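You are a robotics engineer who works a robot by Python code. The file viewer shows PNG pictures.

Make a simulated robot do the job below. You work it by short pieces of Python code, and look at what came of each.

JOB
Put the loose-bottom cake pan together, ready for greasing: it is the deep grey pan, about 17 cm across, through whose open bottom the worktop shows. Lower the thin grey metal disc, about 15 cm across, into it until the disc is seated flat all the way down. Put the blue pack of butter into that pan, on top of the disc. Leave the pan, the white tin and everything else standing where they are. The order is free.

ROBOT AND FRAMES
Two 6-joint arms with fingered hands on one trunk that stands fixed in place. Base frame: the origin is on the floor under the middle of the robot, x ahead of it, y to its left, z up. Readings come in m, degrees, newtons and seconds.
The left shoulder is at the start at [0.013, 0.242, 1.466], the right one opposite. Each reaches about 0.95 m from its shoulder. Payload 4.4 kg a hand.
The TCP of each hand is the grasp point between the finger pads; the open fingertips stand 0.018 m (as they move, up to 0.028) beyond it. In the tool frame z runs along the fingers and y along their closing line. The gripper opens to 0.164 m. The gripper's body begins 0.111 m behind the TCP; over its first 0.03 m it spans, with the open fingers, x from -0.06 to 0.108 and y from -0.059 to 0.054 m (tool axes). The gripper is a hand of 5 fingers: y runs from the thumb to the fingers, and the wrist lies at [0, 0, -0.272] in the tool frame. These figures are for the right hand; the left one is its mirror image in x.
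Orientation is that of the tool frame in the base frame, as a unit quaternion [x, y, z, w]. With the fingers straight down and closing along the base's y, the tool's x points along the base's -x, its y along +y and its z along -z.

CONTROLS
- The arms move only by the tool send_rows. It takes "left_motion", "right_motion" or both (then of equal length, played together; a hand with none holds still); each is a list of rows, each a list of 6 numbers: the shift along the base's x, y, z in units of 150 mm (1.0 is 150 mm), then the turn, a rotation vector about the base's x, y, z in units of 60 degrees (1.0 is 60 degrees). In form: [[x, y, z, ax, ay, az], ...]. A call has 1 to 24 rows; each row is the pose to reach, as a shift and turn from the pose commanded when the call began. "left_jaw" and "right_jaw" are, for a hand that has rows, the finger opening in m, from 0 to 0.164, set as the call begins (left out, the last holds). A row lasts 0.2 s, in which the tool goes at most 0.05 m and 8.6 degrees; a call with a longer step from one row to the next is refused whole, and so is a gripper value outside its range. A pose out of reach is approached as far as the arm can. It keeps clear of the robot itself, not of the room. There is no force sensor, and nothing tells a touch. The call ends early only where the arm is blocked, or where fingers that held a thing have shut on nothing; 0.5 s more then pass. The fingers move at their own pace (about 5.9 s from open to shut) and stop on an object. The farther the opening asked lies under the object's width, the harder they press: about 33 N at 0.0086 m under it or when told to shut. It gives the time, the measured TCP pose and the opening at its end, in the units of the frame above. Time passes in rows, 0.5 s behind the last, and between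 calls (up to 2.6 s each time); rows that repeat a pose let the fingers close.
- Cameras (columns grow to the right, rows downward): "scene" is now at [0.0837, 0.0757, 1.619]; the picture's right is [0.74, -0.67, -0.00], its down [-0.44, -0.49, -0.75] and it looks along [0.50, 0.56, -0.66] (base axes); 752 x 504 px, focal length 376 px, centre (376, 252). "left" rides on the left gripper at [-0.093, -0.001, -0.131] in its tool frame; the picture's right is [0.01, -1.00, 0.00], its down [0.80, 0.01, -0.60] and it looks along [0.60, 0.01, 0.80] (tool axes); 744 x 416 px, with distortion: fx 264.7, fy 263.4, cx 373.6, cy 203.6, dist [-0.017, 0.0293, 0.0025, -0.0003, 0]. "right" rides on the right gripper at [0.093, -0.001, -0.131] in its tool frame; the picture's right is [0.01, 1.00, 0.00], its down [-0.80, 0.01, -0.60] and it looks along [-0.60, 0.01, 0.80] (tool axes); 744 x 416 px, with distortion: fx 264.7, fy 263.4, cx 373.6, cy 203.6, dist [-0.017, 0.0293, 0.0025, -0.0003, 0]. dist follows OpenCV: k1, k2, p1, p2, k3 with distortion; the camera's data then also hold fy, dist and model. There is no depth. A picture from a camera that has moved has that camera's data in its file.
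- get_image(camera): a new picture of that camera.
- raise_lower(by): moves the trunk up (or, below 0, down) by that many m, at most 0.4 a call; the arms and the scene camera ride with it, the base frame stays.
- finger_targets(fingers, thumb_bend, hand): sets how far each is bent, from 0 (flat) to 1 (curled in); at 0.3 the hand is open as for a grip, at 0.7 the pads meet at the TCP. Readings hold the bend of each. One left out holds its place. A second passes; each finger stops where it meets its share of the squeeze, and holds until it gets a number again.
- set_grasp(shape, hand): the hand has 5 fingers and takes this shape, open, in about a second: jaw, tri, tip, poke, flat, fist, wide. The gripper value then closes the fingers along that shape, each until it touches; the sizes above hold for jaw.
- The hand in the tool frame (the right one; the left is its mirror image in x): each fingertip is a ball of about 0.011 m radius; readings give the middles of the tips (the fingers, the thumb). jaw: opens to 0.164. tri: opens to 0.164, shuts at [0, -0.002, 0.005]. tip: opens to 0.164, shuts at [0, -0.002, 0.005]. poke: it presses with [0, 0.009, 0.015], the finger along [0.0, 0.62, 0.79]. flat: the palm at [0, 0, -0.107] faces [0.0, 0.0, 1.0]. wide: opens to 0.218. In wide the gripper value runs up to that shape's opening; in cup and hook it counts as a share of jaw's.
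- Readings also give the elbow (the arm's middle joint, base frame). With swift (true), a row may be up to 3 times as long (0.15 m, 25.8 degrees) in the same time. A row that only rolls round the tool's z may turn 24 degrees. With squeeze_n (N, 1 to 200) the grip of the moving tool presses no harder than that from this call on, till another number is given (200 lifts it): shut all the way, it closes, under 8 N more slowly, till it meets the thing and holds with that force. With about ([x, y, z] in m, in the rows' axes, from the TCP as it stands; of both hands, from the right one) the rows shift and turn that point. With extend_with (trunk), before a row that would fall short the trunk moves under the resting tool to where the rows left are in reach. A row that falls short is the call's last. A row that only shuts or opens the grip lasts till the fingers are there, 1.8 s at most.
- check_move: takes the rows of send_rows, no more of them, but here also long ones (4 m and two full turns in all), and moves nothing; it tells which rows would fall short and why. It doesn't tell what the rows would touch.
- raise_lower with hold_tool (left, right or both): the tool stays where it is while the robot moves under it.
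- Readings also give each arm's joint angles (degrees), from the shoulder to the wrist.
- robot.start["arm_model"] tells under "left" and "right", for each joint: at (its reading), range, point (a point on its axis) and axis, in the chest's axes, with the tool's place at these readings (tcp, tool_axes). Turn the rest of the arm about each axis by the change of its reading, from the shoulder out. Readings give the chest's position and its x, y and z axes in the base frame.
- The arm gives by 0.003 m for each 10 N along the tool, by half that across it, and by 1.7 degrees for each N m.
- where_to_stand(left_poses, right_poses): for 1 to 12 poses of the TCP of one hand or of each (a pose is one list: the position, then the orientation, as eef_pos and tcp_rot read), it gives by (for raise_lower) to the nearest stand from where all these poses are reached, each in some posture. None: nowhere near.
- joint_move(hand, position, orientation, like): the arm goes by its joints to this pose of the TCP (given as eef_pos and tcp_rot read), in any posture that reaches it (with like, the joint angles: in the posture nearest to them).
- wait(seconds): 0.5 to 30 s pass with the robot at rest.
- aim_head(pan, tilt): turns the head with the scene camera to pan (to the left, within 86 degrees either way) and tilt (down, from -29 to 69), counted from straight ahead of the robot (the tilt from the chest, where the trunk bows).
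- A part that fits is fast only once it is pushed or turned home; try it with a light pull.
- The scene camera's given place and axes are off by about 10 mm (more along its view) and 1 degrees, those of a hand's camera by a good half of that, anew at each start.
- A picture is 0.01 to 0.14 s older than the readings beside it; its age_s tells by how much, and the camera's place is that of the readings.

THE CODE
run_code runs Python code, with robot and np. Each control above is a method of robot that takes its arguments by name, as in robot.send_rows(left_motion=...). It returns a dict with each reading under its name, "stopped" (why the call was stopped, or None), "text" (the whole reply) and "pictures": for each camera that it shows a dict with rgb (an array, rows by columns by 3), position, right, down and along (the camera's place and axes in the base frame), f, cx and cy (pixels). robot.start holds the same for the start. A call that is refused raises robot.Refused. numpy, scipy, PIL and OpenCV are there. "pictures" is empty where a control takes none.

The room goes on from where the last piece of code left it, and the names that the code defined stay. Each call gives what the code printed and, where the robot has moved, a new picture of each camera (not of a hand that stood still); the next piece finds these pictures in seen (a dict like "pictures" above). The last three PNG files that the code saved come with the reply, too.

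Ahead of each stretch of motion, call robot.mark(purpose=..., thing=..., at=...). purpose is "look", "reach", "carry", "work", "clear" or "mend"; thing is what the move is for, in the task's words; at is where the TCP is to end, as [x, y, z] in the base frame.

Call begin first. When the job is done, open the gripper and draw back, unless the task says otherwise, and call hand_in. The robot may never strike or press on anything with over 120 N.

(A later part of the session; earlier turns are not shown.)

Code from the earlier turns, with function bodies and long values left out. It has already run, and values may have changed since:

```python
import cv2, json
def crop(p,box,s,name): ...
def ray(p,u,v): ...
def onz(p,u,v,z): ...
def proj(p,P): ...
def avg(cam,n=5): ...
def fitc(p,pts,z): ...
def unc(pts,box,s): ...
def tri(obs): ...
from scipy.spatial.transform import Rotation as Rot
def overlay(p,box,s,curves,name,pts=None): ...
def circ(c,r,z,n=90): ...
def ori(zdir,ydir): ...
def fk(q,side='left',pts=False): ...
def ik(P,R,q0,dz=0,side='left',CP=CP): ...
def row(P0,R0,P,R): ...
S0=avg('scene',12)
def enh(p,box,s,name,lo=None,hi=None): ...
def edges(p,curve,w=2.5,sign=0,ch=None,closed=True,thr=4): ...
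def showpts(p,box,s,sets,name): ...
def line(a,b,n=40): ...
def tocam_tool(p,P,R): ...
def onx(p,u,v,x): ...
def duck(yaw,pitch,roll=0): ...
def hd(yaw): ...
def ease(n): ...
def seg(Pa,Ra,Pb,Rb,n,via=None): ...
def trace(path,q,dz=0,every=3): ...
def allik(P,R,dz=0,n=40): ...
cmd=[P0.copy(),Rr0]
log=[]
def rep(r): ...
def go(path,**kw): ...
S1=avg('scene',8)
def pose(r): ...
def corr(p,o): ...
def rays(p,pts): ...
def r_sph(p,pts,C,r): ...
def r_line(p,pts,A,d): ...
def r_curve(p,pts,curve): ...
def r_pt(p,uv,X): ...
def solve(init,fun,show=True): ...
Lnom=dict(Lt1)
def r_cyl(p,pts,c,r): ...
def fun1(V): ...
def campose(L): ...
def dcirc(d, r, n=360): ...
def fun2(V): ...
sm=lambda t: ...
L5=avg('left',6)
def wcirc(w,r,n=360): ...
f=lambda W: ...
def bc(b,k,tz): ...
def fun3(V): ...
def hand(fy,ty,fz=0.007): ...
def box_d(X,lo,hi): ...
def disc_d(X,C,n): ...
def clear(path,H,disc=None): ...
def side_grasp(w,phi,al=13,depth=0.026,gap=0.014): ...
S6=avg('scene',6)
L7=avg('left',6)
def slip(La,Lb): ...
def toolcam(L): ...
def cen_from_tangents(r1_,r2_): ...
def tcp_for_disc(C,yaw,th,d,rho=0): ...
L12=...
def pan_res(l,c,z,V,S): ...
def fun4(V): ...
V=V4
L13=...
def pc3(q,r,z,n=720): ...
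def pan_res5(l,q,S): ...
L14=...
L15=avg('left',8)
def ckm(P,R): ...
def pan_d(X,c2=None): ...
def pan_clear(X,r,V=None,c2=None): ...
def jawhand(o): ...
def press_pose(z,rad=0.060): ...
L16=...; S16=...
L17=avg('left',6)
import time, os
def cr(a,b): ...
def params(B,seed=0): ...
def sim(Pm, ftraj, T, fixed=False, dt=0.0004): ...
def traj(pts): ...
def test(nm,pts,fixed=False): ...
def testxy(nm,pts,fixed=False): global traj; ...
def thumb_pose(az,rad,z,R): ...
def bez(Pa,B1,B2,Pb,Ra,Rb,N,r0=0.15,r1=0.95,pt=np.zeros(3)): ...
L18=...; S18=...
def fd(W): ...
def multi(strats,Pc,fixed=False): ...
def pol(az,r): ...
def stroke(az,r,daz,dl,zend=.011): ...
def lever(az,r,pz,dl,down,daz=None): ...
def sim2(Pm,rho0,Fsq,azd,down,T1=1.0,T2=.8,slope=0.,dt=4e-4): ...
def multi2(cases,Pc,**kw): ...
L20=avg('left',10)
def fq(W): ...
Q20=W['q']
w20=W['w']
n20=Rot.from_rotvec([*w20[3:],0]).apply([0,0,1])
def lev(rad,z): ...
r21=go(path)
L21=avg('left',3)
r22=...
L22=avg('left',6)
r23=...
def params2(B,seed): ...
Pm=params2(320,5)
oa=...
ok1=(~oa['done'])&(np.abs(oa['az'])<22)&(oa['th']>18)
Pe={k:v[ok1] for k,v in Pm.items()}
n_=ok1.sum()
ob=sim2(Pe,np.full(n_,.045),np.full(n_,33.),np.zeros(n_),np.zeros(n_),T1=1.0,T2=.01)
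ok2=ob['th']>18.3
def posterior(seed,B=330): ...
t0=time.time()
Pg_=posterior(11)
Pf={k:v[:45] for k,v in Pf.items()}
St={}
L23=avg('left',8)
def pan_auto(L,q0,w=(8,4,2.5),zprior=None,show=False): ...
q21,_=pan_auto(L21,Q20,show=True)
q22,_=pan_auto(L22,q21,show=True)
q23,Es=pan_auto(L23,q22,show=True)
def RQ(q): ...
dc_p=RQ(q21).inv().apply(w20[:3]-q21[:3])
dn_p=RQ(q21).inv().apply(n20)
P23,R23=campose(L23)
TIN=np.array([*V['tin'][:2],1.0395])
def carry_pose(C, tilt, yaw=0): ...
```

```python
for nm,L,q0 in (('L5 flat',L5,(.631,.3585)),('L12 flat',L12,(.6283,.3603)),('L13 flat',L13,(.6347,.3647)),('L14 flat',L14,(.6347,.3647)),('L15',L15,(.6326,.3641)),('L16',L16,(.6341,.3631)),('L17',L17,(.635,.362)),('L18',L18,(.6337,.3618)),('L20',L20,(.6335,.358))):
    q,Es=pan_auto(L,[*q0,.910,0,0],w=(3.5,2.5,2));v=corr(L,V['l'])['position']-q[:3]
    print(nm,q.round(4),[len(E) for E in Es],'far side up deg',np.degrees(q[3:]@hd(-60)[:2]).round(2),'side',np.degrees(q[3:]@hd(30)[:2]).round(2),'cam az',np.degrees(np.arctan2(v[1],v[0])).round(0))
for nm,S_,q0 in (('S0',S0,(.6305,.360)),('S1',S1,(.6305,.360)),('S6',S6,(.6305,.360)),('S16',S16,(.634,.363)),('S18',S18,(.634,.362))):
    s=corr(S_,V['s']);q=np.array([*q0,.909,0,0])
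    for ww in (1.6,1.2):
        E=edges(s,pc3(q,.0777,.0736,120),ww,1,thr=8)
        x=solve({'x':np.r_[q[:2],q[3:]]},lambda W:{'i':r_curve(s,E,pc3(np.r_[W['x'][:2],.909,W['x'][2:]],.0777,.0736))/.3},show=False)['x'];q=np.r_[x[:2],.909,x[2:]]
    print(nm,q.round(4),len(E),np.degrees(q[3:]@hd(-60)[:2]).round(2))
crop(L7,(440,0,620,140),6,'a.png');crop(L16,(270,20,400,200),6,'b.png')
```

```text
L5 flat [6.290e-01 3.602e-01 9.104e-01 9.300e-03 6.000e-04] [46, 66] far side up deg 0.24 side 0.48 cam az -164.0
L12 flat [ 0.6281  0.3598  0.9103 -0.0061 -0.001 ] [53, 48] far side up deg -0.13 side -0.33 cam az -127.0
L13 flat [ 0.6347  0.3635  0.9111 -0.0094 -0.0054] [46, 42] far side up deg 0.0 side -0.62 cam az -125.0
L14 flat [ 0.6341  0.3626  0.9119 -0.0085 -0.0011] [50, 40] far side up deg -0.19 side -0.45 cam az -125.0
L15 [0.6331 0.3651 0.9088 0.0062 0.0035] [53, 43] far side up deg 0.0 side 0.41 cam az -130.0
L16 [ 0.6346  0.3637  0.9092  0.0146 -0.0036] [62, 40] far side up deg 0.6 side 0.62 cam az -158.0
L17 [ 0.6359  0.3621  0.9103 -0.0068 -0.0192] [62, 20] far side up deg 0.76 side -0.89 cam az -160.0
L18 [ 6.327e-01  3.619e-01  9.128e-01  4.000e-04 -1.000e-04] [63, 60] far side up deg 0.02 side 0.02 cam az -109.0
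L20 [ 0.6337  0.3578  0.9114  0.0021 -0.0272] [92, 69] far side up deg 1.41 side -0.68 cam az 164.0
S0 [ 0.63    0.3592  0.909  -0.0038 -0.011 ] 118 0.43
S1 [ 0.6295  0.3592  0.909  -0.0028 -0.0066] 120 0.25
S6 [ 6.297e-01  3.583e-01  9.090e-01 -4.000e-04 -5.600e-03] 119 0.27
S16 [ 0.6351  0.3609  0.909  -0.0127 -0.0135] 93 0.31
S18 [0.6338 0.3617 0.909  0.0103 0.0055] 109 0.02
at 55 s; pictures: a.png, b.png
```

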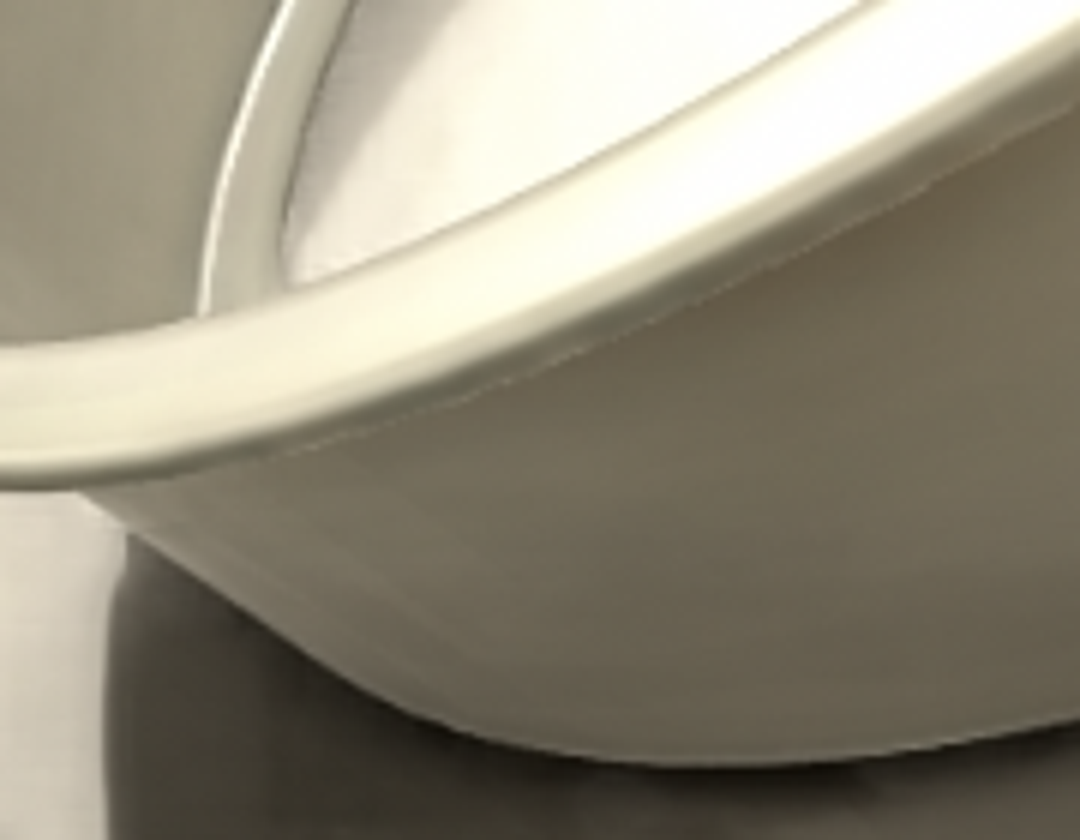

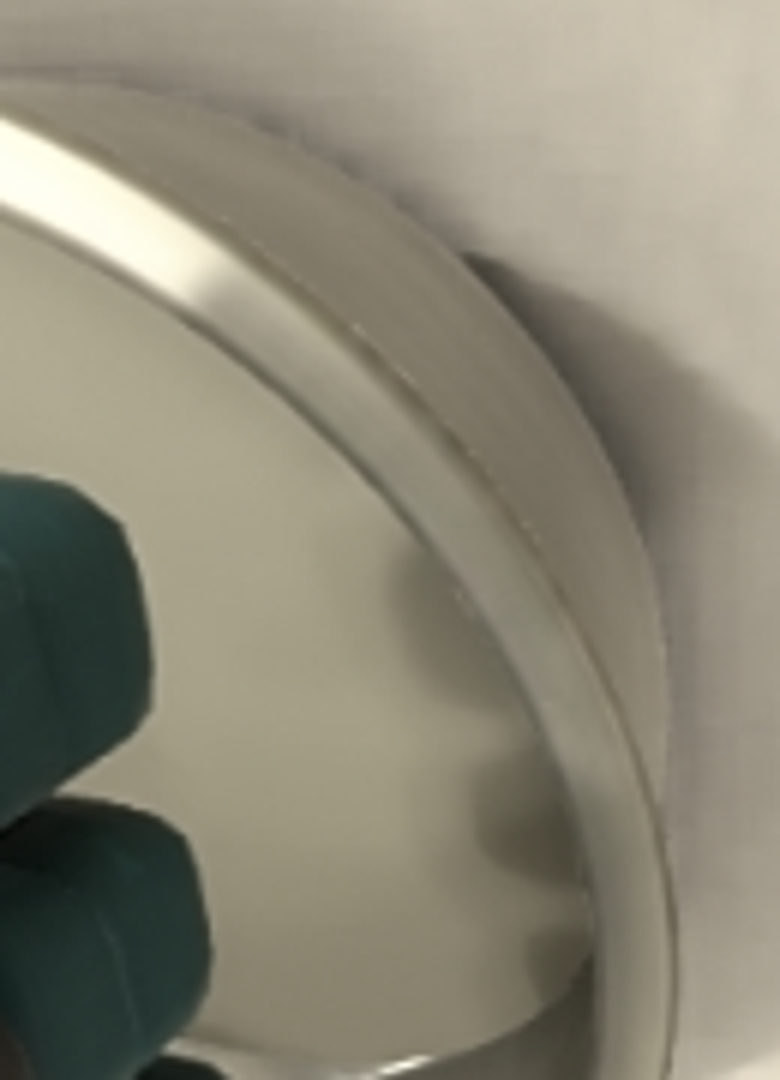

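```python
def sim3(Pm,prog,T,Kc=6e5,dt=2e-4):
    # pan braced. prog(t)->(az,r, F[B,3] in radial,tangential,down): force applied at a point of the disc (fingertip sticks)
    B=len(Pm['h']);A=.0726;NS=32;ar=np.arange(B)[:,None]
    act=np.arange(NS)[None]<Pm['N'][:,None];an=(np.arange(NS)[None]+Pm['ph'][:,None])*2*np.pi/Pm['N'][:,None];nA=np.stack([np.cos(an),np.sin(an),0*an],-1)
    th=.372;k=np.sqrt(Pm['R']**2-A*A);ht=Pm['t']/2
    c=np.stack([-k*np.sin(th)*.9,0*k,A*np.sin(th)+ht],1);m=np.tile([np.sin(th),0,np.cos(th)],(B,1));v=np.zeros((B,3));w=np.zeros((B,3));ez=np.array([0,0,1.])
    M=1.;I=M*A*A/2;be=np.radians([0,4,8,12,16,19,22,25,28,32,37,43,51,60,70,80,90]);cb,sb=np.cos(be),np.sin(be)
    SA=np.zeros((B,2*NS+1,3));done=np.zeros(B,bool);KL,KW=7,6;mu=np.c_[np.tile(Pm['mu'][:,None],(1,KL+KW)),Pm['mut']];td=np.full(B,np.nan)
    for it in range(int(T/dt)):
        if it%15==0:
            if it: SA[ar,ix]=S
            nm=(nA*m[:,None]).sum(-1);pw=np.where(act,(nA*c[:,None]).sum(-1)+A*np.sqrt(1-nm*nm)+ht[:,None]*np.abs(nm),-1)
            iw=np.argsort(-pw,1)[:,:KW];il=np.argsort(-np.where(act,nm,-9),1)[:,:KL];ix=np.c_[il,iw+NS,np.full(B,2*NS)];S=SA[ar,ix];SA[:]=0;nl=nA[ar,il];nw=nA[ar,iw]
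            az,rr,Fr,Ft,Fd=prog(it*dt);er=np.stack([-np.cos(az),np.sin(az),0*az],1);et=np.stack([np.sin(az),np.cos(az),0*az],1)
            Ff=er*Fr[:,None]+et*Ft[:,None]-ez*Fd[:,None];rf=er*rr[:,None]-c;rf[:,2]=-(rf[:,:2]*m[:,:2]).sum(1)/m[:,2]
            fn=-(Ff*m).sum(1);ft=Ff+fn[:,None]*m;ft*=np.minimum(1,Pm['muf']*np.maximum(fn,0)/(np.linalg.norm(ft,axis=1)+1e-9))[:,None];Ff=ft-fn[:,None]*m;cd=np.minimum(fn,10)*30
        nm=(nl*m[:,None]).sum(-1);dm=nm[...,None]*cb-m[:,2,None,None]*sb
        pen=((nl*c[:,None]).sum(-1)-Pm['rl'][:,None])[...,None]*cb-(c[:,2]-Pm['h'])[:,None,None]*sb+A*np.sqrt(1.0000001-dm*dm)+ht[:,None,None]*np.abs(dm)
        j=pen.argmin(-1);D=np.concatenate([nl*cb[j][...,None]-ez*sb[j][...,None],nw,np.tile(-ez,(B,1,1))],1)
        Dm=(D*m[:,None]).sum(-1,keepdims=True);rad=D-Dm*m[:,None];r=A*rad/(np.linalg.norm(rad,axis=-1,keepdims=True)+1e-9)+ht[:,None,None]*np.tanh(Dm*20)*m[:,None]
        P_=np.maximum(np.c_[pen.min(-1),((r[:,KL:-1]+c[:,None])*nw).sum(-1)-Pm['R'][:,None],-(c[:,2]+r[:,-1,2])],0)
        vr=v[:,None]+cr(w[:,None],r);vn=(vr*D).sum(-1);Nn=np.maximum(Kc*P_+150*vn*(P_>0),0)
        S+=vr*dt*Kc*.7;S-=(S*D).sum(-1,keepdims=True)*D;S*=np.minimum(1,mu*Nn/(np.linalg.norm(S,axis=-1)+1e-12))[...,None]
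        F=-Nn[...,None]*D-S;live=(~done)[:,None];Fa=Ff-cd[:,None]*(v+cr(w,rf))
        v=(v+dt*(F.sum(1)+Fa-.7*ez-4*v)/M)*live;w=(w+dt*(cr(r,F).sum(1)+cr(rf,Fa)-4*A*A/2*w)/I)*live;c+=v*dt;m+=cr(w,m)*dt;m/=np.linalg.norm(m,axis=1,keepdims=True)
        nd=(m[:,2]>np.cos(.26))&~done;td[nd]=it*dt;done|=nd
    return dict(done=done,t=td,th=np.degrees(np.arccos(m[:,2])),az=np.degrees(np.arctan2(m[:,1],m[:,0])))
def run3(progs,Pc,**kw):
    n_=len(Pc['h']);Pm_={k:np.tile(v,len(progs)) for k,v in Pc.items()};Ps=[np.array(x,float) for x in progs.values()]
    def prog(t):
        X=np.repeat([[np.interp(t,P[:,0],P[:,i]) for i in range(1,6)] for P in Ps],n_,0);return np.radians(X[:,0]),X[:,1],X[:,2],X[:,3],X[:,4]
    return {k:v.reshape(len(progs),n_) for k,v in sim3(Pm_,prog,max(P[-1,0] for P in Ps),**kw).items()}
hist=[(0,0,.06,0,0,0),(.15,0,.06,0,0,30),(.25,0,.06,0,0,30),(.3,0,.06,0,0,0),(.31,80,.06,0,0,0),(.5,80,.06,0,0,60),(.6,80,.06,0,0,60),(.65,80,.06,0,0,0),(.66,-8,.055,0,0,0),(.8,-8,.055,30,0,25),(.9,-8,.06,37,0,18),(1.0,-8,.06,37,0,18),(1.05,-8,.06,0,0,0)]
Pm=params2(420,21);Pm={k:v[Pm['mu']>=.25] for k,v in Pm.items()};t0=time.time();oh=run3({'h':hist},Pm)
okh=(~oh['done'][0])&(np.abs(oh['az'][0])<22);print(time.time()-t0,len(okh),okh.sum(),'freed by top/side/lever',[int(((oh['t'][0]>x)&(oh['t'][0]<=y)).sum()) for x,y in ((0,.3),(.3,.66),(.66,2))])
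for k_ in ('h','t','mu','N','muf'): print(k_,{float(u):(int((Pm[k_]==u).sum()),int((okh&(Pm[k_]==u)).sum())) for u in np.unique(Pm[k_])})
Ph_={k:v[okh] for k,v in Pm.items()}
```

```text
11.568798303604126 322 202 freed by top/side/lever [0, 22, 53]
h {0.002: (77, 38), 0.003: (83, 44), 0.004: (86, 68), 0.005: (76, 52)}
t {0.0015: (117, 64), 0.002: (104, 72), 0.003: (101, 66)}
mu {0.25: (48, 15), 0.3: (43, 23), 0.4: (50, 32), 0.5: (47, 38), 0.6: (48, 40), 0.8: (42, 27), 1.0: (44, 27)}
N {16.0: (74, 47), 20.0: (92, 52), 24.0: (74, 52), 32.0: (82, 51)}
muf {0.7: (84, 53), 0.8: (10, 6), 1.0: (135, 87), 1.3: (93, 56)}
at 55 s; pictures: none, as the robot has not moved
```

```python
import time, inspect
L24=avg('left',4); S24=avg('scene',4)
from PIL import Image
Image.fromarray(np.clip(L24['rgb'],0,255).astype(np.uint8)).resize((1488,832),Image.LANCZOS).save('l24.png')
Image.fromarray(np.clip(S24['rgb'],0,255).astype(np.uint8)).resize((1504,1008),Image.LANCZOS).save('s24.png')
print(cmd, q23, w20, n20, TIN)
```

```text
[array([0.56639487, 0.31554475, 0.96974263]), Rotation.from_matrix(array([[ 5.73576436e-01, -8.18029425e-01,  4.28711055e-02],
                            [-8.19152044e-01, -5.72790370e-01,  3.00186713e-02],
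                            [ 6.93889390e-18, -5.23359562e-02, -9.98629535e-01]]))] [ 0.62836402  0.3554215   0.91173581 -0.00306596 -0.02634798] [ 0.62760393  0.35500055  0.93586478 -0.1751334   0.31147248] [0.30488619 0.17143009 0.93683304] [0.63181679 0.6528429  1.0395    ]
at 55 s; pictures: l24.png, s24.png
```

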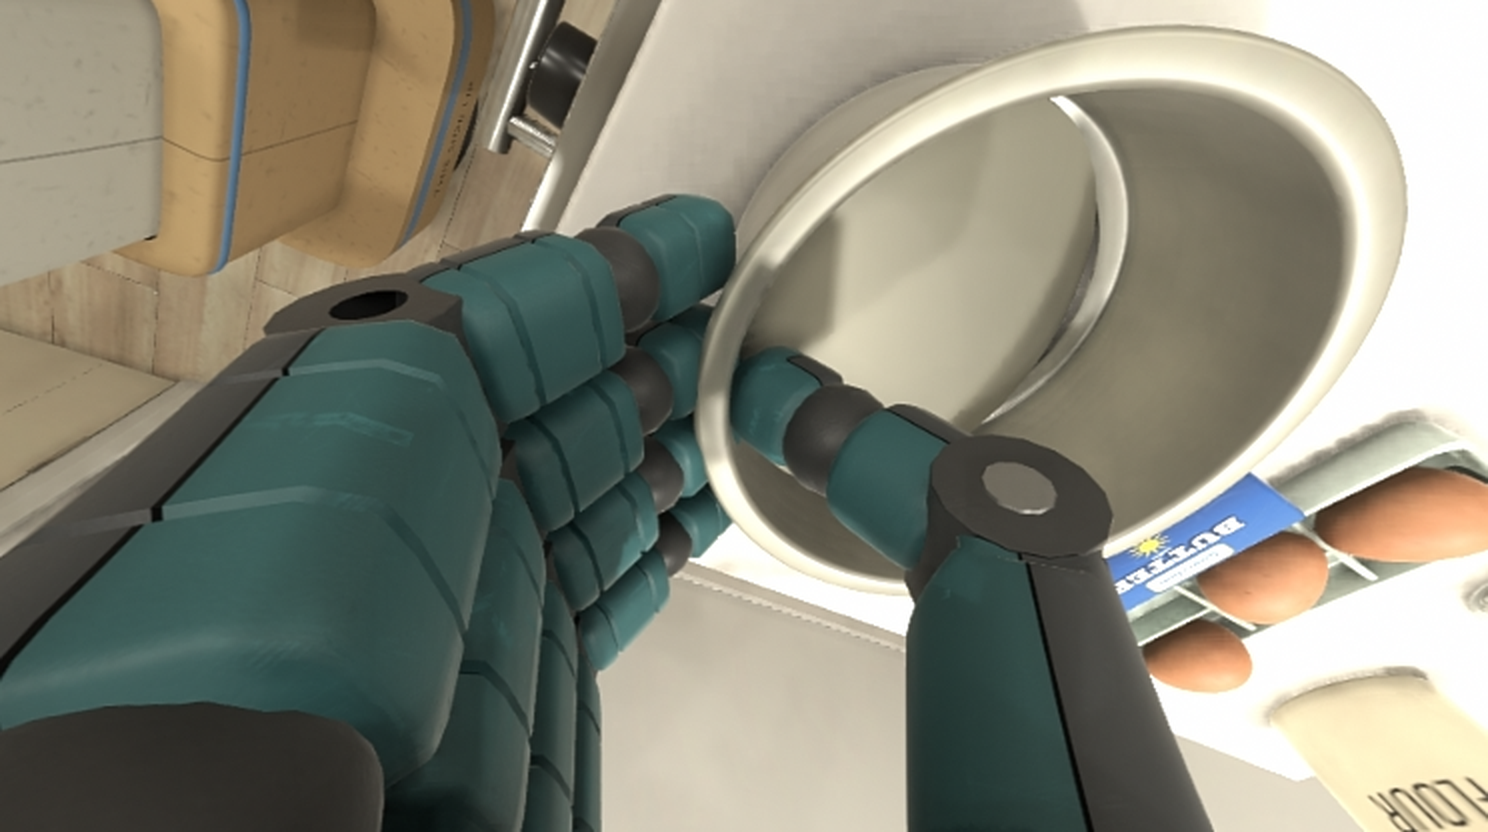

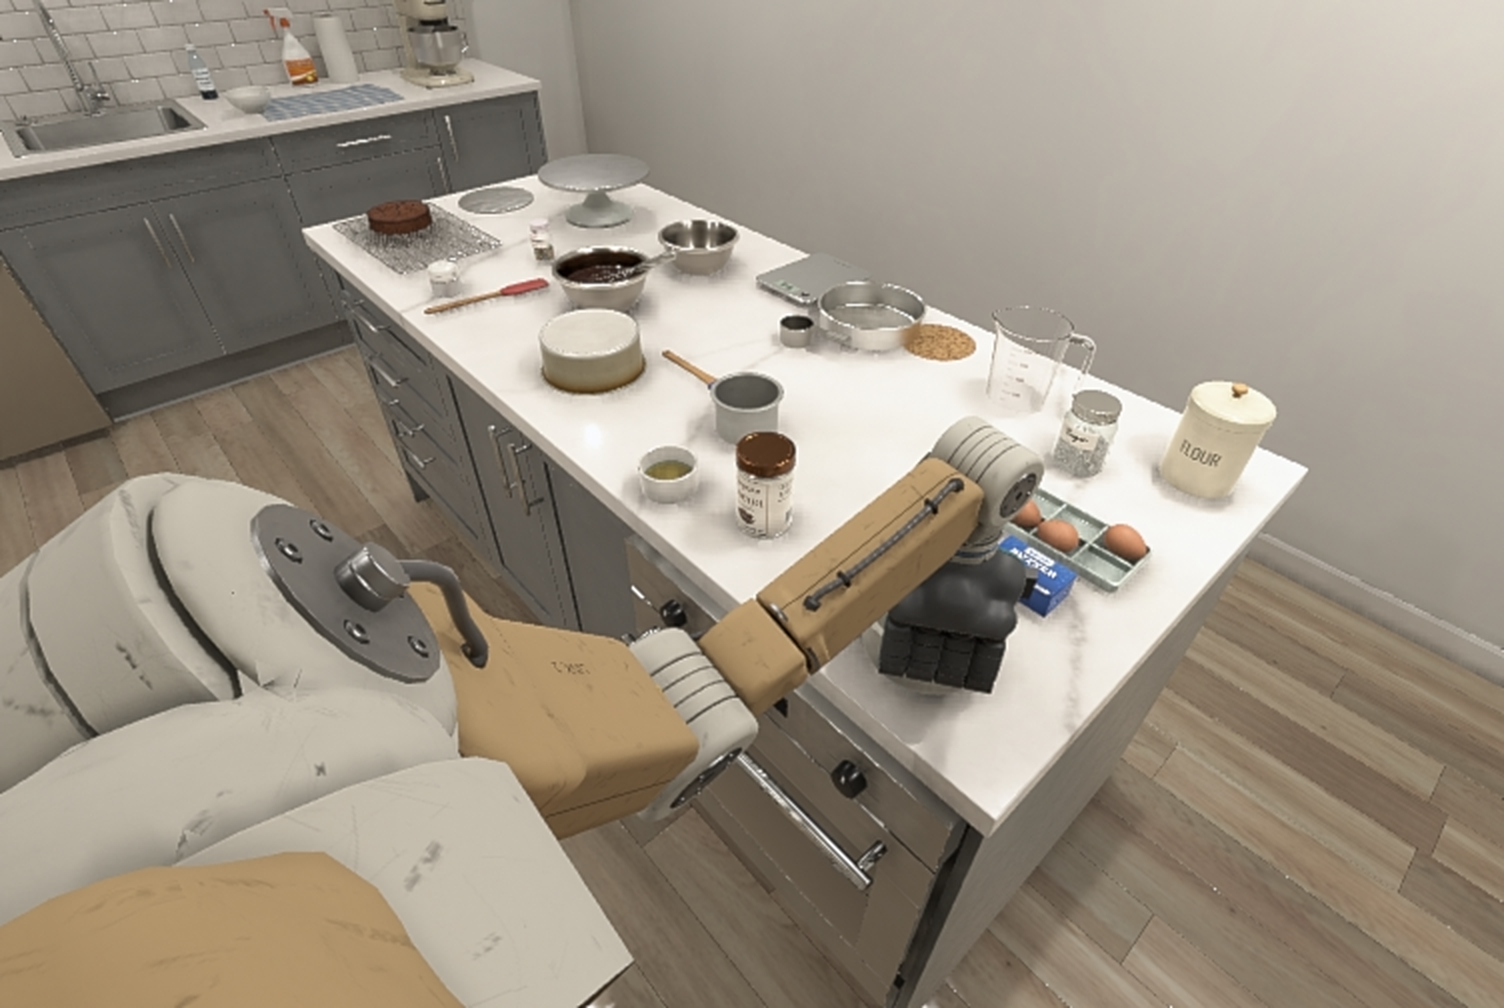

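```python
print(hist)
print({k:(np.shape(v),np.round(np.percentile(v,[5,50,95]),5)) for k,v in Ph_.items()} if isinstance(Ph_,dict) else type(Ph_))
import os; print(os.cpu_count())
```

```text
[(0, 0, 0.06, 0, 0, 0), (0.15, 0, 0.06, 0, 0, 30), (0.25, 0, 0.06, 0, 0, 30), (0.3, 0, 0.06, 0, 0, 0), (0.31, 80, 0.06, 0, 0, 0), (0.5, 80, 0.06, 0, 0, 60), (0.6, 80, 0.06, 0, 0, 60), (0.65, 80, 0.06, 0, 0, 0), (0.66, -8, 0.055, 0, 0, 0), (0.8, -8, 0.055, 30, 0, 25), (0.9, -8, 0.06, 37, 0, 18), (1.0, -8, 0.06, 37, 0, 18), (1.05, -8, 0.06, 0, 0, 0)]
{'h': ((202,), array([0.002, 0.004, 0.005])), 't': ((202,), array([0.0015, 0.002 , 0.003 ])), 'mu': ((202,), array([0.25, 0.5 , 1.  ])), 'N': ((202,), array([16., 24., 32.])), 'ph': ((202,), array([0.03438, 0.52141, 0.96144])), 'R': ((202,), array([0.07363, 0.07395, 0.07443])), 'muf': ((202,), array([0.7, 1. , 1.3])), 'mut': ((202,), array([0.4, 0.8, 1. ])), 'rl': ((202,), array([0.06371, 0.06502, 0.06605]))}
2
at 55 s; pictures: none, as the robot has not moved
```

```python
g=np.random.default_rng(1); sub=g.choice(len(Ph_['h']),20,replace=False); Ps20={k:v[sub] for k,v in Ph_.items()}
print(Ps20['mu'],Ps20['h'],Ps20['t'])
progs={}
for az in [0,40,80,110,135,160,180]:
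    for d in range(0,360,45):
        if az in (0,180) and d>180: continue
        Fr,Ft=20*np.cos(np.radians(d)),20*np.sin(np.radians(d))
        progs[(az,d)]=[(0,az,.06,0,0,0),(.08,az,.06,0,0,0),(.14,az,.06,0,0,15),(.25,az,.06,Fr,Ft,25),(.45,az,.06,Fr,Ft,25)]
t0=time.time(); o=run3(progs,Ps20); print(time.time()-t0)
for i,k in enumerate(progs): print(k,'ok %.2f'%o['done'][i].mean(),'th',np.round(np.percentile(o['th'][i],[10,50,90]),1),'az',np.round(np.percentile(o['az'][i],[10,50,90])))
```

```text
[0.5  0.3  0.3  0.6  0.4  0.25 0.6  0.8  1.   0.6  1.   0.5  0.6  0.5
 0.5  0.25 0.5  0.4  0.4  1.  ] [0.004 0.004 0.004 0.002 0.002 0.004 0.003 0.003 0.003 0.004 0.002 0.004
 0.004 0.005 0.005 0.004 0.005 0.002 0.004 0.002] [0.002  0.002  0.003  0.0015 0.0015 0.002  0.002  0.003  0.0015 0.002
 0.003  0.003  0.0015 0.003  0.002  0.003  0.002  0.0015 0.002  0.003 ]
15.81633996963501
(0, 0) ok 0.30 th [14.9 19.9 20.4] az [-0.  0.  2.]
(0, 45) ok 0.05 th [19.5 20.2 20.5] az [-0.  0.  0.]
(0, 90) ok 0.00 th [19.9 20.4 20.5] az [-0. -0.  0.]
(0, 135) ok 0.00 th [19.9 20.4 20.5] az [-0.  0.  1.]
(0, 180) ok 0.00 th [19.9 20.4 20.5] az [-0.  0.  1.]
(40, 0) ok 0.00 th [19.7 20.3 20.5] az [0. 1. 2.]
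(40, 45) ok 0.00 th [19.8 20.3 20.5] az [0. 1. 2.]
(40, 90) ok 0.00 th [19.8 20.3 20.5] az [0. 1. 2.]
(40, 135) ok 0.00 th [19.8 20.3 20.5] az [0. 1. 2.]
(40, 180) ok 0.00 th [19.8 20.3 20.5] az [0. 1. 2.]
(40, 225) ok 0.00 th [19.8 20.3 20.5] az [0. 1. 3.]
(40, 270) ok 0.00 th [19.7 20.3 20.5] az [0. 1. 3.]
(40, 315) ok 0.00 th [19.7 20.3 20.5] az [0. 1. 2.]
(80, 0) ok 0.00 th [20.4 24.3 34.4] az [ 2. 37. 60.]
(80, 45) ok 0.00 th [20.  20.6 24.4] az [ 1.  5. 53.]
(80, 90) ok 0.00 th [19.9 20.4 21. ] az [ 1.  1. 18.]
(80, 135) ok 0.00 th [19.2 20.3 20.6] az [ 1.  2. 19.]
(80, 180) ok 0.00 th [19.8 20.2 20.5] az [1. 2. 8.]
(80, 225) ok 0.00 th [19.9 20.3 20.5] az [ 1.  3. 10.]
(80, 270) ok 0.00 th [19.9 20.4 32.6] az [ 1.  3. 83.]
(80, 315) ok 0.00 th [19.9 20.7 35.5] az [ 1.  8. 66.]
(110, 0) ok 0.00 th [21.3 30.2 37.5] az [39. 57. 80.]
(110, 45) ok 0.00 th [18.2 25.3 34.8] az [37. 57. 78.]
(110, 90) ok 0.00 th [18.8 20.6 23.3] az [ 1. 54. 80.]
(110, 135) ok 0.00 th [20.  20.4 22.3] az [ 1. 30. 77.]
(110, 180) ok 0.00 th [20.2 20.7 23.2] az [ 1. 24. 74.]
(110, 225) ok 0.00 th [20.4 21.3 25. ] az [ 1. 66. 74.]
(110, 270) ok 0.00 th [20.4 24.1 37.1] az [ 2. 72. 78.]
(110, 315) ok 0.00 th [21.2 33.4 38.1] az [42. 70. 80.]
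(135, 0) ok 0.00 th [20.1 20.8 28.9] az [ 3. 19. 44.]
(135, 45) ok 0.00 th [20.3 20.9 26.5] az [ 1. 18. 47.]
(135, 90) ok 0.00 th [20.1 20.6 21.2] az [ 1. 30. 46.]
(135, 135) ok 0.00 th [20.4 20.8 24.4] az [ 1. 41. 47.]
(135, 180) ok 0.00 th [20.5 20.8 23.9] az [ 1. 45. 51.]
(135, 225) ok 0.00 th [20.6 21.6 25.4] az [ 7. 43. 48.]
(135, 270) ok 0.00 th [20.8 23.8 27.4] az [19. 45. 48.]
(135, 315) ok 0.00 th [20.3 21.4 31.5] az [ 8. 31. 45.]
(160, 0) ok 0.00 th [20.6 20.8 21.8] az [ 0.  6. 22.]
(160, 45) ok 0.00 th [20.6 20.7 21.4] az [ 0.  6. 22.]
(160, 90) ok 0.00 th [20.6 20.7 21.7] az [ 0. 18. 22.]
(160, 135) ok 0.00 th [20.6 20.8 21.4] az [ 0. 20. 24.]
(160, 180) ok 0.00 th [20.6 20.8 21.5] az [ 0. 20. 26.]
(160, 225) ok 0.00 th [20.6 21.  22. ] az [ 0. 22. 26.]
(160, 270) ok 0.00 th [20.6 21.  23.3] az [15. 20. 22.]
(160, 315) ok 0.00 th [20.6 20.8 22.1] az [ 0.  8. 20.]
(180, 0) ok 0.00 th [20.6 20.7 21. ] az [-0.  0.  1.]
(180, 45) ok 0.00 th [20.6 20.7 21. ] az [-0.  0.  1.]
(180, 90) ok 0.00 th [20.5 20.7 21. ] az [-0.  0.  1.]
(180, 135) ok 0.00 th [20.6 20.7 21. ] az [-0.  0.  1.]
(180, 180) ok 0.00 th [20.6 20.7 21.1] az [-0.  0.  0.]
at 55 s; pictures: none, as the robot has not moved
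```

```python
import shutil; print([shutil.which(x) for x in ['gcc','cc','clang','tcc']])
print(r23['text'])
```

```text
[None, None, None, None]
time: 55.3
left_eef_pos: [0.5658, 0.3171, 0.9748]
left_tcp_rot: [0.887, -0.461, 0.014, -0.031]
left_gripper_width: 0.0028
left_shape: jaw
left_bend: [0.7, 0.75]
left_fingertips: [[-0.0426, 0.0118, 0.0064], [-0.0133, 0.0122, 0.0069], [0.0139, 0.0121, 0.0052], [0.0433, 0.0119, 0.0054], [-0.0004, -0.009, -0.0002]]
left_joint angles: [27.9, 16.6, 0.0, 80.3, 14.6, -104.0, -140.1]
left_elbow: [0.2226, 0.3236, 1.1819]
right_eef_pos: [0.6605, -0.2417, 1.1004]
right_tcp_rot: [0.0, 1.0, -0.001, -0.001]
right_gripper_width: 0.1639
right_shape: jaw
right_bend: [0.3, 0.3]
right_fingertips: [[0.0428, 0.093, 0.0079], [0.0144, 0.0938, 0.007], [-0.015, 0.0929, 0.0077], [-0.0432, 0.0925, 0.0066], [0.0004, -0.0961, 0.0037]]
right_joint angles: [53.4, 14.4, 0.0, 58.7, 16.5, -110.4, -81.8]
right_elbow: [0.3363, -0.281, 1.2905]
left joints allow a turn about the tool's z of: [30.0, -310.0]
trunk travel left (down, up): [-0.717, 0.025]
chest position: [0.01, -0.0001, 1.4635]
chest axes: [[1.0, 0.0, -0.007], [0.0, 1.0, -0.0003], [0.007, 0.0003, 1.0]]
head pan, tilt: [48.1, 40.7]
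at 55 s; pictures: none, as the robot has not moved
```

```python
A_=.0726
def st0(Pm):
    B=len(Pm['h']);th=.372;k=np.sqrt(Pm['R']**2-A_*A_)
    return dict(c=np.stack([-k*np.sin(th)*.9,0*k,A_*np.sin(th)+Pm['t']/2],1),m=np.tile([np.sin(th),0,np.cos(th)],(B,1)),pp=np.zeros((B,3)),SA=np.zeros((B,65,3)),done=np.zeros(B,bool))
def tile(d,n): return {k:np.tile(v,(n,)+(1,)*(v.ndim-1)) for k,v in d.items()}
def take(d,i): return {k:v[i].copy() for k,v in d.items()}
def top_az(s): return np.arctan2(-s['m'][:,1],-s['m'][:,0])
def tilt(s): return np.degrees(np.arccos(s['m'][:,2]))
def dirs(an): return np.stack([np.cos(an),np.sin(an),0*an],1)
def touch(s,Pm,xy,RF):
    f=xy.copy();f[:,2]=s['c'][:,2]+(RF+Pm['t']/2-((xy-s['c'])[:,:2]*s['m'][:,:2]).sum(1))/s['m'][:,2];return f
def sim4(Pm,s,fc,T,RF=.0145,braced=False,Fsq=None,Kc=6e5,dt=2e-4,KL_=4000,log_=None):
    s=take(s,slice(None));c,m,pp,SA,done=s['c'],s['m'],s['pp'],s['SA'],s['done']
    B=len(c);A=A_;NS=32;ar=np.arange(B)[:,None];ht=Pm['t']/2;ez=np.array([0,0,1.])
    act=np.arange(NS)[None]<Pm['N'][:,None];an=(np.arange(NS)[None]+Pm['ph'][:,None])*2*np.pi/Pm['N'][:,None];nA=np.stack([np.cos(an),np.sin(an),0*an],-1)
    v=np.zeros((B,3));w=v.copy();pv=v.copy();fv=v.copy();Sf=v.copy();Sp=v.copy();Sw=v.copy();f=fc(0).copy();Fmax=np.zeros(B);thmax=np.zeros(B)
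    M=.6;I=M*A*A/2;MF=.3;be=np.radians([0,5,10,15,20,24,28,33,40,48,58,72,90]);cb,sb=np.cos(be),np.sin(be)
    KL,KW=7,6;mu=np.c_[np.tile(Pm['mu'][:,None],(1,KL+KW)),Pm['mut']];Kf=np.array([KL_,KL_,2800.])
    def fr(S,vr,D,N,mu_,K):
        S+=vr*dt*K;S-=(S*D).sum(-1,keepdims=True)*D;S*=np.minimum(1,mu_*N/(np.linalg.norm(S,axis=-1)+1e-12))[...,None];return S
    for it in range(int(T/dt)):
        cl=c-pp
        if it%15==0:
            if it: SA[ar,ix]=S
            nm=(nA*m[:,None]).sum(-1);pw=np.where(act,(nA*cl[:,None]).sum(-1)+A*np.sqrt(1-nm*nm)+ht[:,None]*np.abs(nm),-1)
            iw=np.argsort(-pw,1)[:,:KW];il=np.argsort(-np.where(act,nm,-9),1)[:,:KL];ix=np.c_[il,iw+NS,np.full(B,2*NS)];S=SA[ar,ix];SA[:]=0;nl=nA[ar,il];nw=nA[ar,iw]
            aim=fc(it*dt);thmax=np.maximum(thmax,np.degrees(np.arccos(m[:,2])))
        nm=(nl*m[:,None]).sum(-1);dm=nm[...,None]*cb-m[:,2,None,None]*sb
        pen=((nl*cl[:,None]).sum(-1)-Pm['rl'][:,None])[...,None]*cb-(c[:,2]-Pm['h'])[:,None,None]*sb+A*np.sqrt(1.0000001-dm*dm)+ht[:,None,None]*np.abs(dm)
        j=pen.argmin(-1);D=np.concatenate([nl*cb[j][...,None]-ez*sb[j][...,None],nw,np.tile(-ez,(B,1,1))],1)
        Dm=(D*m[:,None]).sum(-1,keepdims=True);rad=D-Dm*m[:,None];r=A*rad/(np.linalg.norm(rad,axis=-1,keepdims=True)+1e-9)+ht[:,None,None]*np.tanh(Dm*20)*m[:,None]
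        P_=np.maximum(np.c_[pen.min(-1),((r[:,KL:-1]+cl[:,None])*nw).sum(-1)-Pm['R'][:,None],-(c[:,2]+r[:,-1,2])],0)
        vr=v[:,None]+cr(w[:,None],r);vr[:,:-1]-=pv[:,None];vn=(vr*D).sum(-1);Nn=np.maximum(Kc*P_+100*vn*(P_>0),0)
        S=fr(S,vr,D,Nn,mu,Kc*.7);F=-Nn[...,None]*D-S
        # finger on disc (face or edge)
        d=f-c;hf=(d*m).sum(1);q=d-hf[:,None]*m;q*=np.minimum(1,A/np.linalg.norm(q,axis=1))[:,None];e=d-q;de=np.linalg.norm(e,axis=1);Df=e/de[:,None]
        vr=v+cr(w,q)-fv;pf=np.maximum(RF+ht-de,0);Nf=np.maximum(1.5e4*pf+40*(vr*Df).sum(1)*(pf>0),0);Sf=fr(Sf,vr,Df,Nf,Pm['muf'],1e4);Ff=-Nf[:,None]*Df-Sf
        # finger on wall
        u=(f-pp)*[1,1,0];ru=np.linalg.norm(u,axis=1);u/=ru[:,None];e=u*(Pm['R']-ru)[:,None]-ez*np.maximum(f[:,2]-.075,0)[:,None];de=np.linalg.norm(e,axis=1);Dw=e/de[:,None]
        Nw=2e4*np.maximum(RF-de,0);Sw=fr(Sw,fv-pv,Dw,Nw,Pm['muf'],1e4);Fw=-Nw[:,None]*Dw-Sw
        Fs=Kf*(aim-f)
        if Fsq is not None: Fs-=u*np.maximum((Fs*u).sum(1)-Fsq,0)[:,None]
        live=(~done)[:,None]
        v=(v+dt*(F.sum(1)+Ff-.7*ez-3*v)/M)*live;w=(w+dt*(cr(r,F).sum(1)+cr(q,Ff)-3*A*A/2*w)/I)*live;c+=v*dt;m+=cr(w,m)*dt;m/=np.linalg.norm(m,axis=1,keepdims=True)
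        fv=(fv+dt*(Fs-Ff+Fw-40*fv)/MF)*live;f+=fv*dt;Fmax=np.maximum(Fmax,np.linalg.norm(Ff,axis=1))
        if not braced:
            Fp=-F[:,:-1].sum(1)-Fw;Sp=fr(Sp,pv,-ez,np.maximum(1.5-Fp[:,2],0),Pm['mut'],Kc*.5);pv=(pv+dt*(Fp-Sp-20*pv)/M)*[1,1,0]*live;pp+=pv*dt
        done|=m[:,2]>np.cos(.22)
        if log_ is not None and it%250==0: log_.append((it*dt,c.copy(),m.copy(),f.copy(),Ff.copy(),pp.copy()))
    SA[ar,ix]=S
    return s,dict(F=Fmax,thmax=thmax)
def way(ts,Xs):
    ts=np.array(ts);Xs=np.array(Xs)
    def fc(t):
        i=min(max(np.searchsorted(ts,t,'right')-1,0),len(ts)-2);u=np.clip((t-ts[i])/(ts[i+1]-ts[i]),0,1);return Xs[i]*(1-u)+Xs[i+1]*u
    return fc
EZ=np.array([0,0,1.])
def lowr(s):
    m=s['m'];d=-EZ+m*m[:,2:3];d/=np.linalg.norm(d,axis=1,keepdims=True);X=s['c']+A_*d-s['pp'];return np.hypot(X[:,0],X[:,1]),X[:,2]
PA=params2(400,5);s=st0(PA);far=np.tile([0.01,0,.2],(400,1))
t0=time.time();s,_=sim4(PA,s,way([0,1],[far,far]),.25);print(time.time()-t0,s['done'].mean(),np.percentile(tilt(s),[5,50,95]))
def press(Pm,s,az,r,down,RF,out=0,tan=0,T=.3,**kw):
    an=top_az(s)+np.radians(az);er=dirs(an);et=dirs(an+np.pi/2);X=touch(s,Pm,s['pp']+er*np.reshape(r,(-1,1)),RF)
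    Y=X-EZ*np.reshape(down,(-1,1))+er*np.reshape(out,(-1,1))+et*np.reshape(tan,(-1,1))
    return sim4(Pm,s,way([0,T,T+.05,T+.2,9],[X+EZ*.001,Y,Y,X+EZ*.02,X+EZ*.02]),T+.35,RF=RF,**kw)
sA,i=press(PA,s,0,.061,.011,.0113);print('a',sA['done'].mean(),np.percentile(tilt(sA),[5,50,95]),np.median(i['F']))
sB,i=press(PA,sA,83,.057,.024,.0145);dz_=np.degrees(np.angle(np.exp(1j*(top_az(sB)-top_az(sA)))));print('b',sB['done'].mean(),np.percentile(tilt(sB),[5,50,95]),np.percentile(dz_,[5,25,50,75,95]),np.median(i['F']))
print(time.time()-t0)
```

```text
3.20003604888916 0.0 [20.09503919 20.60500142 21.04652537]
a 0.02 [18.50454074 20.10760964 20.73672289] 24.06856640970537
b 0.08 [12.59930528 20.01885487 20.92223261] [-144.05791842  -83.42585464   -1.30395189   -0.54272559   -0.17116114] 54.736906092203554
21.366495847702026
at 55 s; pictures: none, as the robot has not moved
```

```python
C0=np.array([0.630,0.357,0.910])
for r in log[-14:]:
    P=np.array(r['left_eef_pos']);R=Rot.from_quat(r['left_tcp_rot']);T_=P+R.apply(np.array(r['left_fingertips']))-C0
    print(r['time'],P,'w',r['left_gripper_width'],r['left_shape'],'z',R.apply([0,0,1]).round(2),'|',[(round(float(np.degrees(np.arctan2(t[1],t[0])))),round(float(np.hypot(t[0],t[1])),4),round(float(t[2]),4)) for t in T_[[0,1,4]]],r['stopped'])
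```

```text
21.8 [0.5247 0.4684 0.9669] w 0.0329 fingers z [ 0.79  0.5  -0.35] | [(133, 0.1172, 0.0798), (133, 0.1416, 0.0654), (134, 0.1427, 0.038)] None
23.2 [0.5304 0.4607 1.0141] w 0.0329 fingers z [ 0.79  0.47 -0.38] | [(130, 0.109, 0.1289), (131, 0.1344, 0.1158), (135, 0.137, 0.0909)] None
26.7 [0.6075 0.3366 1.0781] w 0.0329 fingers z [ 0.74  0.03 -0.67] | [(-94, 0.057, 0.1818), (-110, 0.0323, 0.1749), (-139, 0.038, 0.1558)] None
30.0 [0.6184 0.342  1.0048] w 0.0329 fingers z [ 0.71  0.05 -0.7 ] | [(-81, 0.0526, 0.1066), (-90, 0.0251, 0.1008), (-133, 0.0265, 0.0827)] None
31.1 [0.6182 0.3418 1.0044] w 0.0395 fingers z [ 0.71  0.05 -0.71] | [(-70, 0.0507, 0.1132), (-66, 0.0226, 0.108), (-131, 0.0258, 0.0825)] None
33.1 [0.5713 0.3179 1.076 ] w 0.0409 fingers z [ 0.53  0.05 -0.84] | [(-112, 0.0861, 0.1722), (-125, 0.0622, 0.172), (-150, 0.0786, 0.1544)] None
36.1 [0.5548 0.388  1.0061] w 0.0737 jaw z [ 0.12 -0.05 -0.99] | [(-150, 0.0515, 0.0963), (178, 0.0343, 0.0958), (159, 0.1318, 0.0859)] None
38.5 [0.5567 0.3872 0.9631] w 0.0754 jaw z [ 0.15 -0.08 -0.98] | [(-146, 0.0492, 0.0562), (-180, 0.0308, 0.0562), (159, 0.1293, 0.041)] None
42.7 [0.6943 0.2978 1.0243] w 0.0747 jaw z [ 0.45 -0.26 -0.85] | [(-55, 0.1443, 0.1346), (-44, 0.1345, 0.1348), (-54, 0.0475, 0.0845)] None
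45.6 [0.7035 0.2951 0.9742] w 0.0691 jaw z [ 0.45 -0.25 -0.86] | [(-53, 0.1521, 0.0833), (-43, 0.1433, 0.084), (-46, 0.0596, 0.0386)] None
50.3 [0.5742 0.3227 1.0071] w 0.0384 jaw z [ 0.04  0.03 -1.  ] | [(-171, 0.1058, 0.0898), (-156, 0.0964, 0.0897), (-153, 0.0327, 0.0965)] None
51.8 [0.5696 0.3204 0.9708] w 0.0384 jaw z [ 0.04  0.03 -1.  ] | [(-171, 0.1108, 0.0534), (-155, 0.1016, 0.0534), (-153, 0.0378, 0.0602)] None
53.9 [0.5679 0.3177 0.9734] w 0.0039 jaw z [ 0.06  0.04 -1.  ] | [(-174, 0.0975, 0.0558), (-156, 0.0881, 0.0546), (-149, 0.0519, 0.0598)] None
55.3 [0.5658 0.3171 0.9748] w 0.0028 jaw z [ 0.05  0.04 -1.  ] | [(-173, 0.0987, 0.0578), (-156, 0.0889, 0.0571), (-149, 0.0667, 0.0656)] None
at 55 s; pictures: none, as the robot has not moved
```

```python
t0=time.time()
def dang(s1,s0): return np.degrees(np.angle(np.exp(1j*(top_az(s1)-top_az(s0)))))
def lever(Pm,s,r0=.040,down=.0,Fsq=22,off=0,T=.6,r1=.068,down2=0):
    an=top_az(s)+np.radians(off);er=dirs(an);X=touch(s,Pm,s['pp']+er*np.reshape(r0,(-1,1)),.0145);Y=X+er*np.reshape(r1-r0,(-1,1))-EZ*np.reshape(down,(-1,1));Z=Y-EZ*np.reshape(down2,(-1,1));U=X+EZ*.02
    T2=.3 if np.any(down2) else .02
    return sim4(Pm,s,way([0,T,T+T2,T+T2+.15,9],[X+EZ*.0005,Y,Z,U,U]),T+T2+.3,braced=True,Fsq=Fsq,KL_=6000)
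sA,i=press(PA,s,0,.049,.012,.0113);print('a',sA['done'].mean(),np.percentile(tilt(sA),[5,50,95]),np.median(i['F']))
sB,i=press(PA,sA,88,.058,.024,.0145,out=.002);dB=dang(sB,sA);print('b',sB['done'].mean(),np.percentile(tilt(sB),[5,50,95]),np.percentile(dB,[5,25,50,75,95]),np.median(i['F']))
sC,i=lever(PA,sB,Fsq=33);print('c',sC['done'].mean(),np.percentile(tilt(sC),[5,50,95]),np.median(i['F']))
ok=~sC['done']&(abs(dB)<22)&(tilt(sC)>19.5);print(ok.sum(),(ok&(abs(dB)>3)).sum(),time.time()-t0)
for k in ['mu','h','N','t']: print(k,{float(u):(int((ok&(PA[k]==u)).sum()),int((ok&(abs(dB)>3)&(PA[k]==u)).sum())) for u in np.unique(PA[k])})
```

```text
a 0.0075 [18.91376128 20.24804317 20.78929765] 26.991165910112716
b 0.14 [12.59492937 20.11385948 21.11283167] [-139.64631595  -98.62925296   -8.20046165   -0.71538312   -0.23151731] 51.07552604089242
code81:40: RuntimeWarning: invalid value encountered in divide
  u=(f-pp)*[1,1,0];ru=np.linalg.norm(u,axis=1);u/=ru[:,None];e=u*(Pm['R']-ru)[:,None]-ez*np.maximum(f[:,2]-.075,0)[:,None];de=np.linalg.norm(e,axis=1);Dw=e/de[:,None]
c 0.37 [nan nan nan] nan
141 15 29.478865385055542
mu {0.15: (0, 0), 0.2: (5, 0), 0.25: (6, 1), 0.3: (16, 2), 0.4: (33, 4), 0.5: (26, 1), 0.6: (23, 3), 0.8: (17, 2), 1.0: (15, 2)}
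h {0.002: (25, 1), 0.003: (38, 4), 0.004: (45, 4), 0.005: (33, 6)}
N {16.0: (27, 2), 20.0: (40, 5), 24.0: (29, 1), 32.0: (45, 7)}
t {0.0015: (50, 7), 0.002: (53, 4), 0.003: (38, 4)}
at 55 s; pictures: none, as the robot has not moved
```

```python
import warnings; warnings.filterwarnings('ignore')
io=np.flatnonzero(ok);g=np.random.default_rng(0);ii=np.r_[np.flatnonzero(ok&(abs(dB)>3)),g.choice(np.flatnonzero(ok&(abs(dB)<=3)),15,replace=False)]
PO=take(PA,ii);sO=take(sC,ii);n_=len(ii)
cases=[(az,r,dn,out,tn) for az in (95,110,125,140) for r,dn,out,tn in [(.055,.02,0,0),(.053,.02,.007,0),(.053,.02,.007,-.01),(.053,.02,.007,.01),(.05,.02,.015,0),(.056,.02,-.008,0)]]
C=np.repeat(np.array(cases),n_,0);Pm=tile(PO,len(cases));s1=tile(sO,len(cases));t0=time.time()
s2,i=press(Pm,s1,C[:,0],C[:,1],C[:,2],.0145,out=C[:,3],tan=C[:,4],T=.4);d2=dang(s2,s1);gap=lowr(s1)[0]-lowr(s2)[0]
s3,i3=lever(Pm,s2,Fsq=22)
for j,k in enumerate(cases):
    sl=slice(j*n_,(j+1)*n_);pc=lambda x:np.round(np.nanpercentile(x[sl],[15,50,85]),1)
    print(k,'ok %.2f'%s2['done'][sl].mean(),'th',pc(tilt(s2)),'prec',pc(d2),'gap',pc(gap*1e3),'F',pc(i['F']),'pan',pc(np.linalg.norm(s2['pp']-s1['pp'],axis=1)*1e3)[2],'-> lever %.2f'%s3['done'][sl].mean())
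print(time.time()-t0)
```

```text
(95, 0.055, 0.02, 0, 0) ok 0.03 th [19.6 19.9 20.2] prec [-0. -0.  0.] gap [-0.  0.  0.] F [46.7 46.9 46.9] pan 0.0 -> lever 0.03
(95, 0.053, 0.02, 0.007, 0) ok 0.00 th [19.6 20.  20.3] prec [-0.1 -0.   0. ] gap [-0. -0.  0.] F [50.3 50.4 50.4] pan 2.0 -> lever 0.07
(95, 0.053, 0.02, 0.007, -0.01) ok 0.03 th [19.6 20.  20.2] prec [-0.1 -0.   0. ] gap [-0.  0.  0.] F [51.7 56.5 58.9] pan 5.2 -> lever 0.07
(95, 0.053, 0.02, 0.007, 0.01) ok 0.00 th [19.6 20.  20.3] prec [-0.1 -0.   0. ] gap [-0.  0.  0.] F [42.5 43.6 53.7] pan 2.2 -> lever 0.07
(95, 0.05, 0.02, 0.015, 0) ok 0.00 th [19.6 20.  20.6] prec [-3.9 -0.  -0. ] gap [-0.  0.  0.] F [50.8 53.2 59.5] pan 6.9 -> lever 0.07
(95, 0.056, 0.02, -0.008, 0) ok 0.00 th [19.6 20.  20.3] prec [-0.6 -0.  -0. ] gap [-0.  0.  0.] F [50.8 51.4 51.7] pan 3.0 -> lever 0.00
(110, 0.055, 0.02, 0, 0) ok 0.00 th [19.6 20.  20.2] prec [-0.3 -0.  -0. ] gap [0. 0. 0.] F [46.7 46.9 46.9] pan 0.0 -> lever 0.03
(110, 0.053, 0.02, 0.007, 0) ok 0.00 th [19.6 20.  20.5] prec [-1.2 -0.   0. ] gap [-0.  0.  0.] F [49.5 50.  50.1] pan 0.8 -> lever 0.10
(110, 0.053, 0.02, 0.007, -0.01) ok 0.00 th [19.6 20.  20.5] prec [-49.6  -0.    0. ] gap [0.  0.  0.1] F [51.5 55.9 58.4] pan 5.1 -> lever 0.13
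(110, 0.053, 0.02, 0.007, 0.01) ok 0.00 th [19.6 20.  20.2] prec [-0.1 -0.   0. ] gap [-0.  0.  0.] F [41.2 42.2 52.3] pan 0.9 -> lever 0.03
(110, 0.05, 0.02, 0.015, 0) ok 0.00 th [19.6 20.  22.6] prec [-58.5  -0.   -0. ] gap [-0.   0.   0.2] F [48.5 50.  54.9] pan 5.8 -> lever 0.10
(110, 0.056, 0.02, -0.008, 0) ok 0.00 th [19.6 20.  20.3] prec [-0.7 -0.  -0. ] gap [0. 0. 0.] F [50.9 51.8 52.1] pan 3.2 -> lever 0.07
(125, 0.055, 0.02, 0, 0) ok 0.00 th [19.6 20.  20.4] prec [-2.3 -0.  -0. ] gap [0.  0.  0.1] F [46.3 46.8 46.9] pan 0.0 -> lever 0.13
(125, 0.053, 0.02, 0.007, 0) ok 0.00 th [19.6 20.  20.4] prec [-5.7 -0.   0. ] gap [-0.  0.  0.] F [48.5 49.5 49.7] pan 0.4 -> lever 0.20
(125, 0.053, 0.02, 0.007, -0.01) ok 0.00 th [19.7 20.  20.4] prec [-6.2 -0.1 -0. ] gap [0.  0.  0.2] F [51.  55.6 57.9] pan 5.1 -> lever 0.17
(125, 0.053, 0.02, 0.007, 0.01) ok 0.00 th [19.6 20.  20.2] prec [-0.1 -0.   0. ] gap [-0.  0.  0.] F [40.8 41.7 51.6] pan 0.5 -> lever 0.07
(125, 0.05, 0.02, 0.015, 0) ok 0.00 th [19.6 20.  20.5] prec [-5.1 -0.  -0. ] gap [-0.  0.  0.] F [43.1 45.8 54.3] pan 5.6 -> lever 0.13
(125, 0.056, 0.02, -0.008, 0) ok 0.00 th [19.7 20.  20.4] prec [-0.6 -0.1 -0. ] gap [0.  0.  0.1] F [51.1 52.  52.4] pan 3.2 -> lever 0.07
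(140, 0.055, 0.02, 0, 0) ok 0.00 th [19.6 20.  20.3] prec [-0.3 -0.   0. ] gap [0.  0.  0.1] F [46.3 46.9 46.9] pan 0.0 -> lever 0.07
(140, 0.053, 0.02, 0.007, 0) ok 0.00 th [19.6 20.  20.2] prec [-0.3 -0.   0. ] gap [-0.  0.  0.] F [47.6 48.2 49.5] pan 0.1 -> lever 0.10
(140, 0.053, 0.02, 0.007, -0.01) ok 0.00 th [19.8 20.1 20.5] prec [-4.1 -0.1  0. ] gap [-0.   0.   0.2] F [51.  55.1 57.2] pan 5.0 -> lever 0.17
(140, 0.053, 0.02, 0.007, 0.01) ok 0.00 th [19.6 20.  20.3] prec [-0.1 -0.   0. ] gap [-0.  0.  0.] F [41.3 42.7 52.3] pan 0.9 -> lever 0.07
(140, 0.05, 0.02, 0.015, 0) ok 0.00 th [19.6 20.  20.2] prec [-0.1 -0.   0. ] gap [-0.  0.  0.] F [39.3 41.1 52.5] pan 4.7 -> lever 0.07
(140, 0.056, 0.02, -0.008, 0) ok 0.00 th [19.7 20.1 20.5] prec [-0.2 -0.   0. ] gap [0.  0.  0.2] F [51.3 52.1 52.7] pan 3.2 -> lever 0.03
36.64367914199829
at 55 s; pictures: none, as the robot has not moved
```

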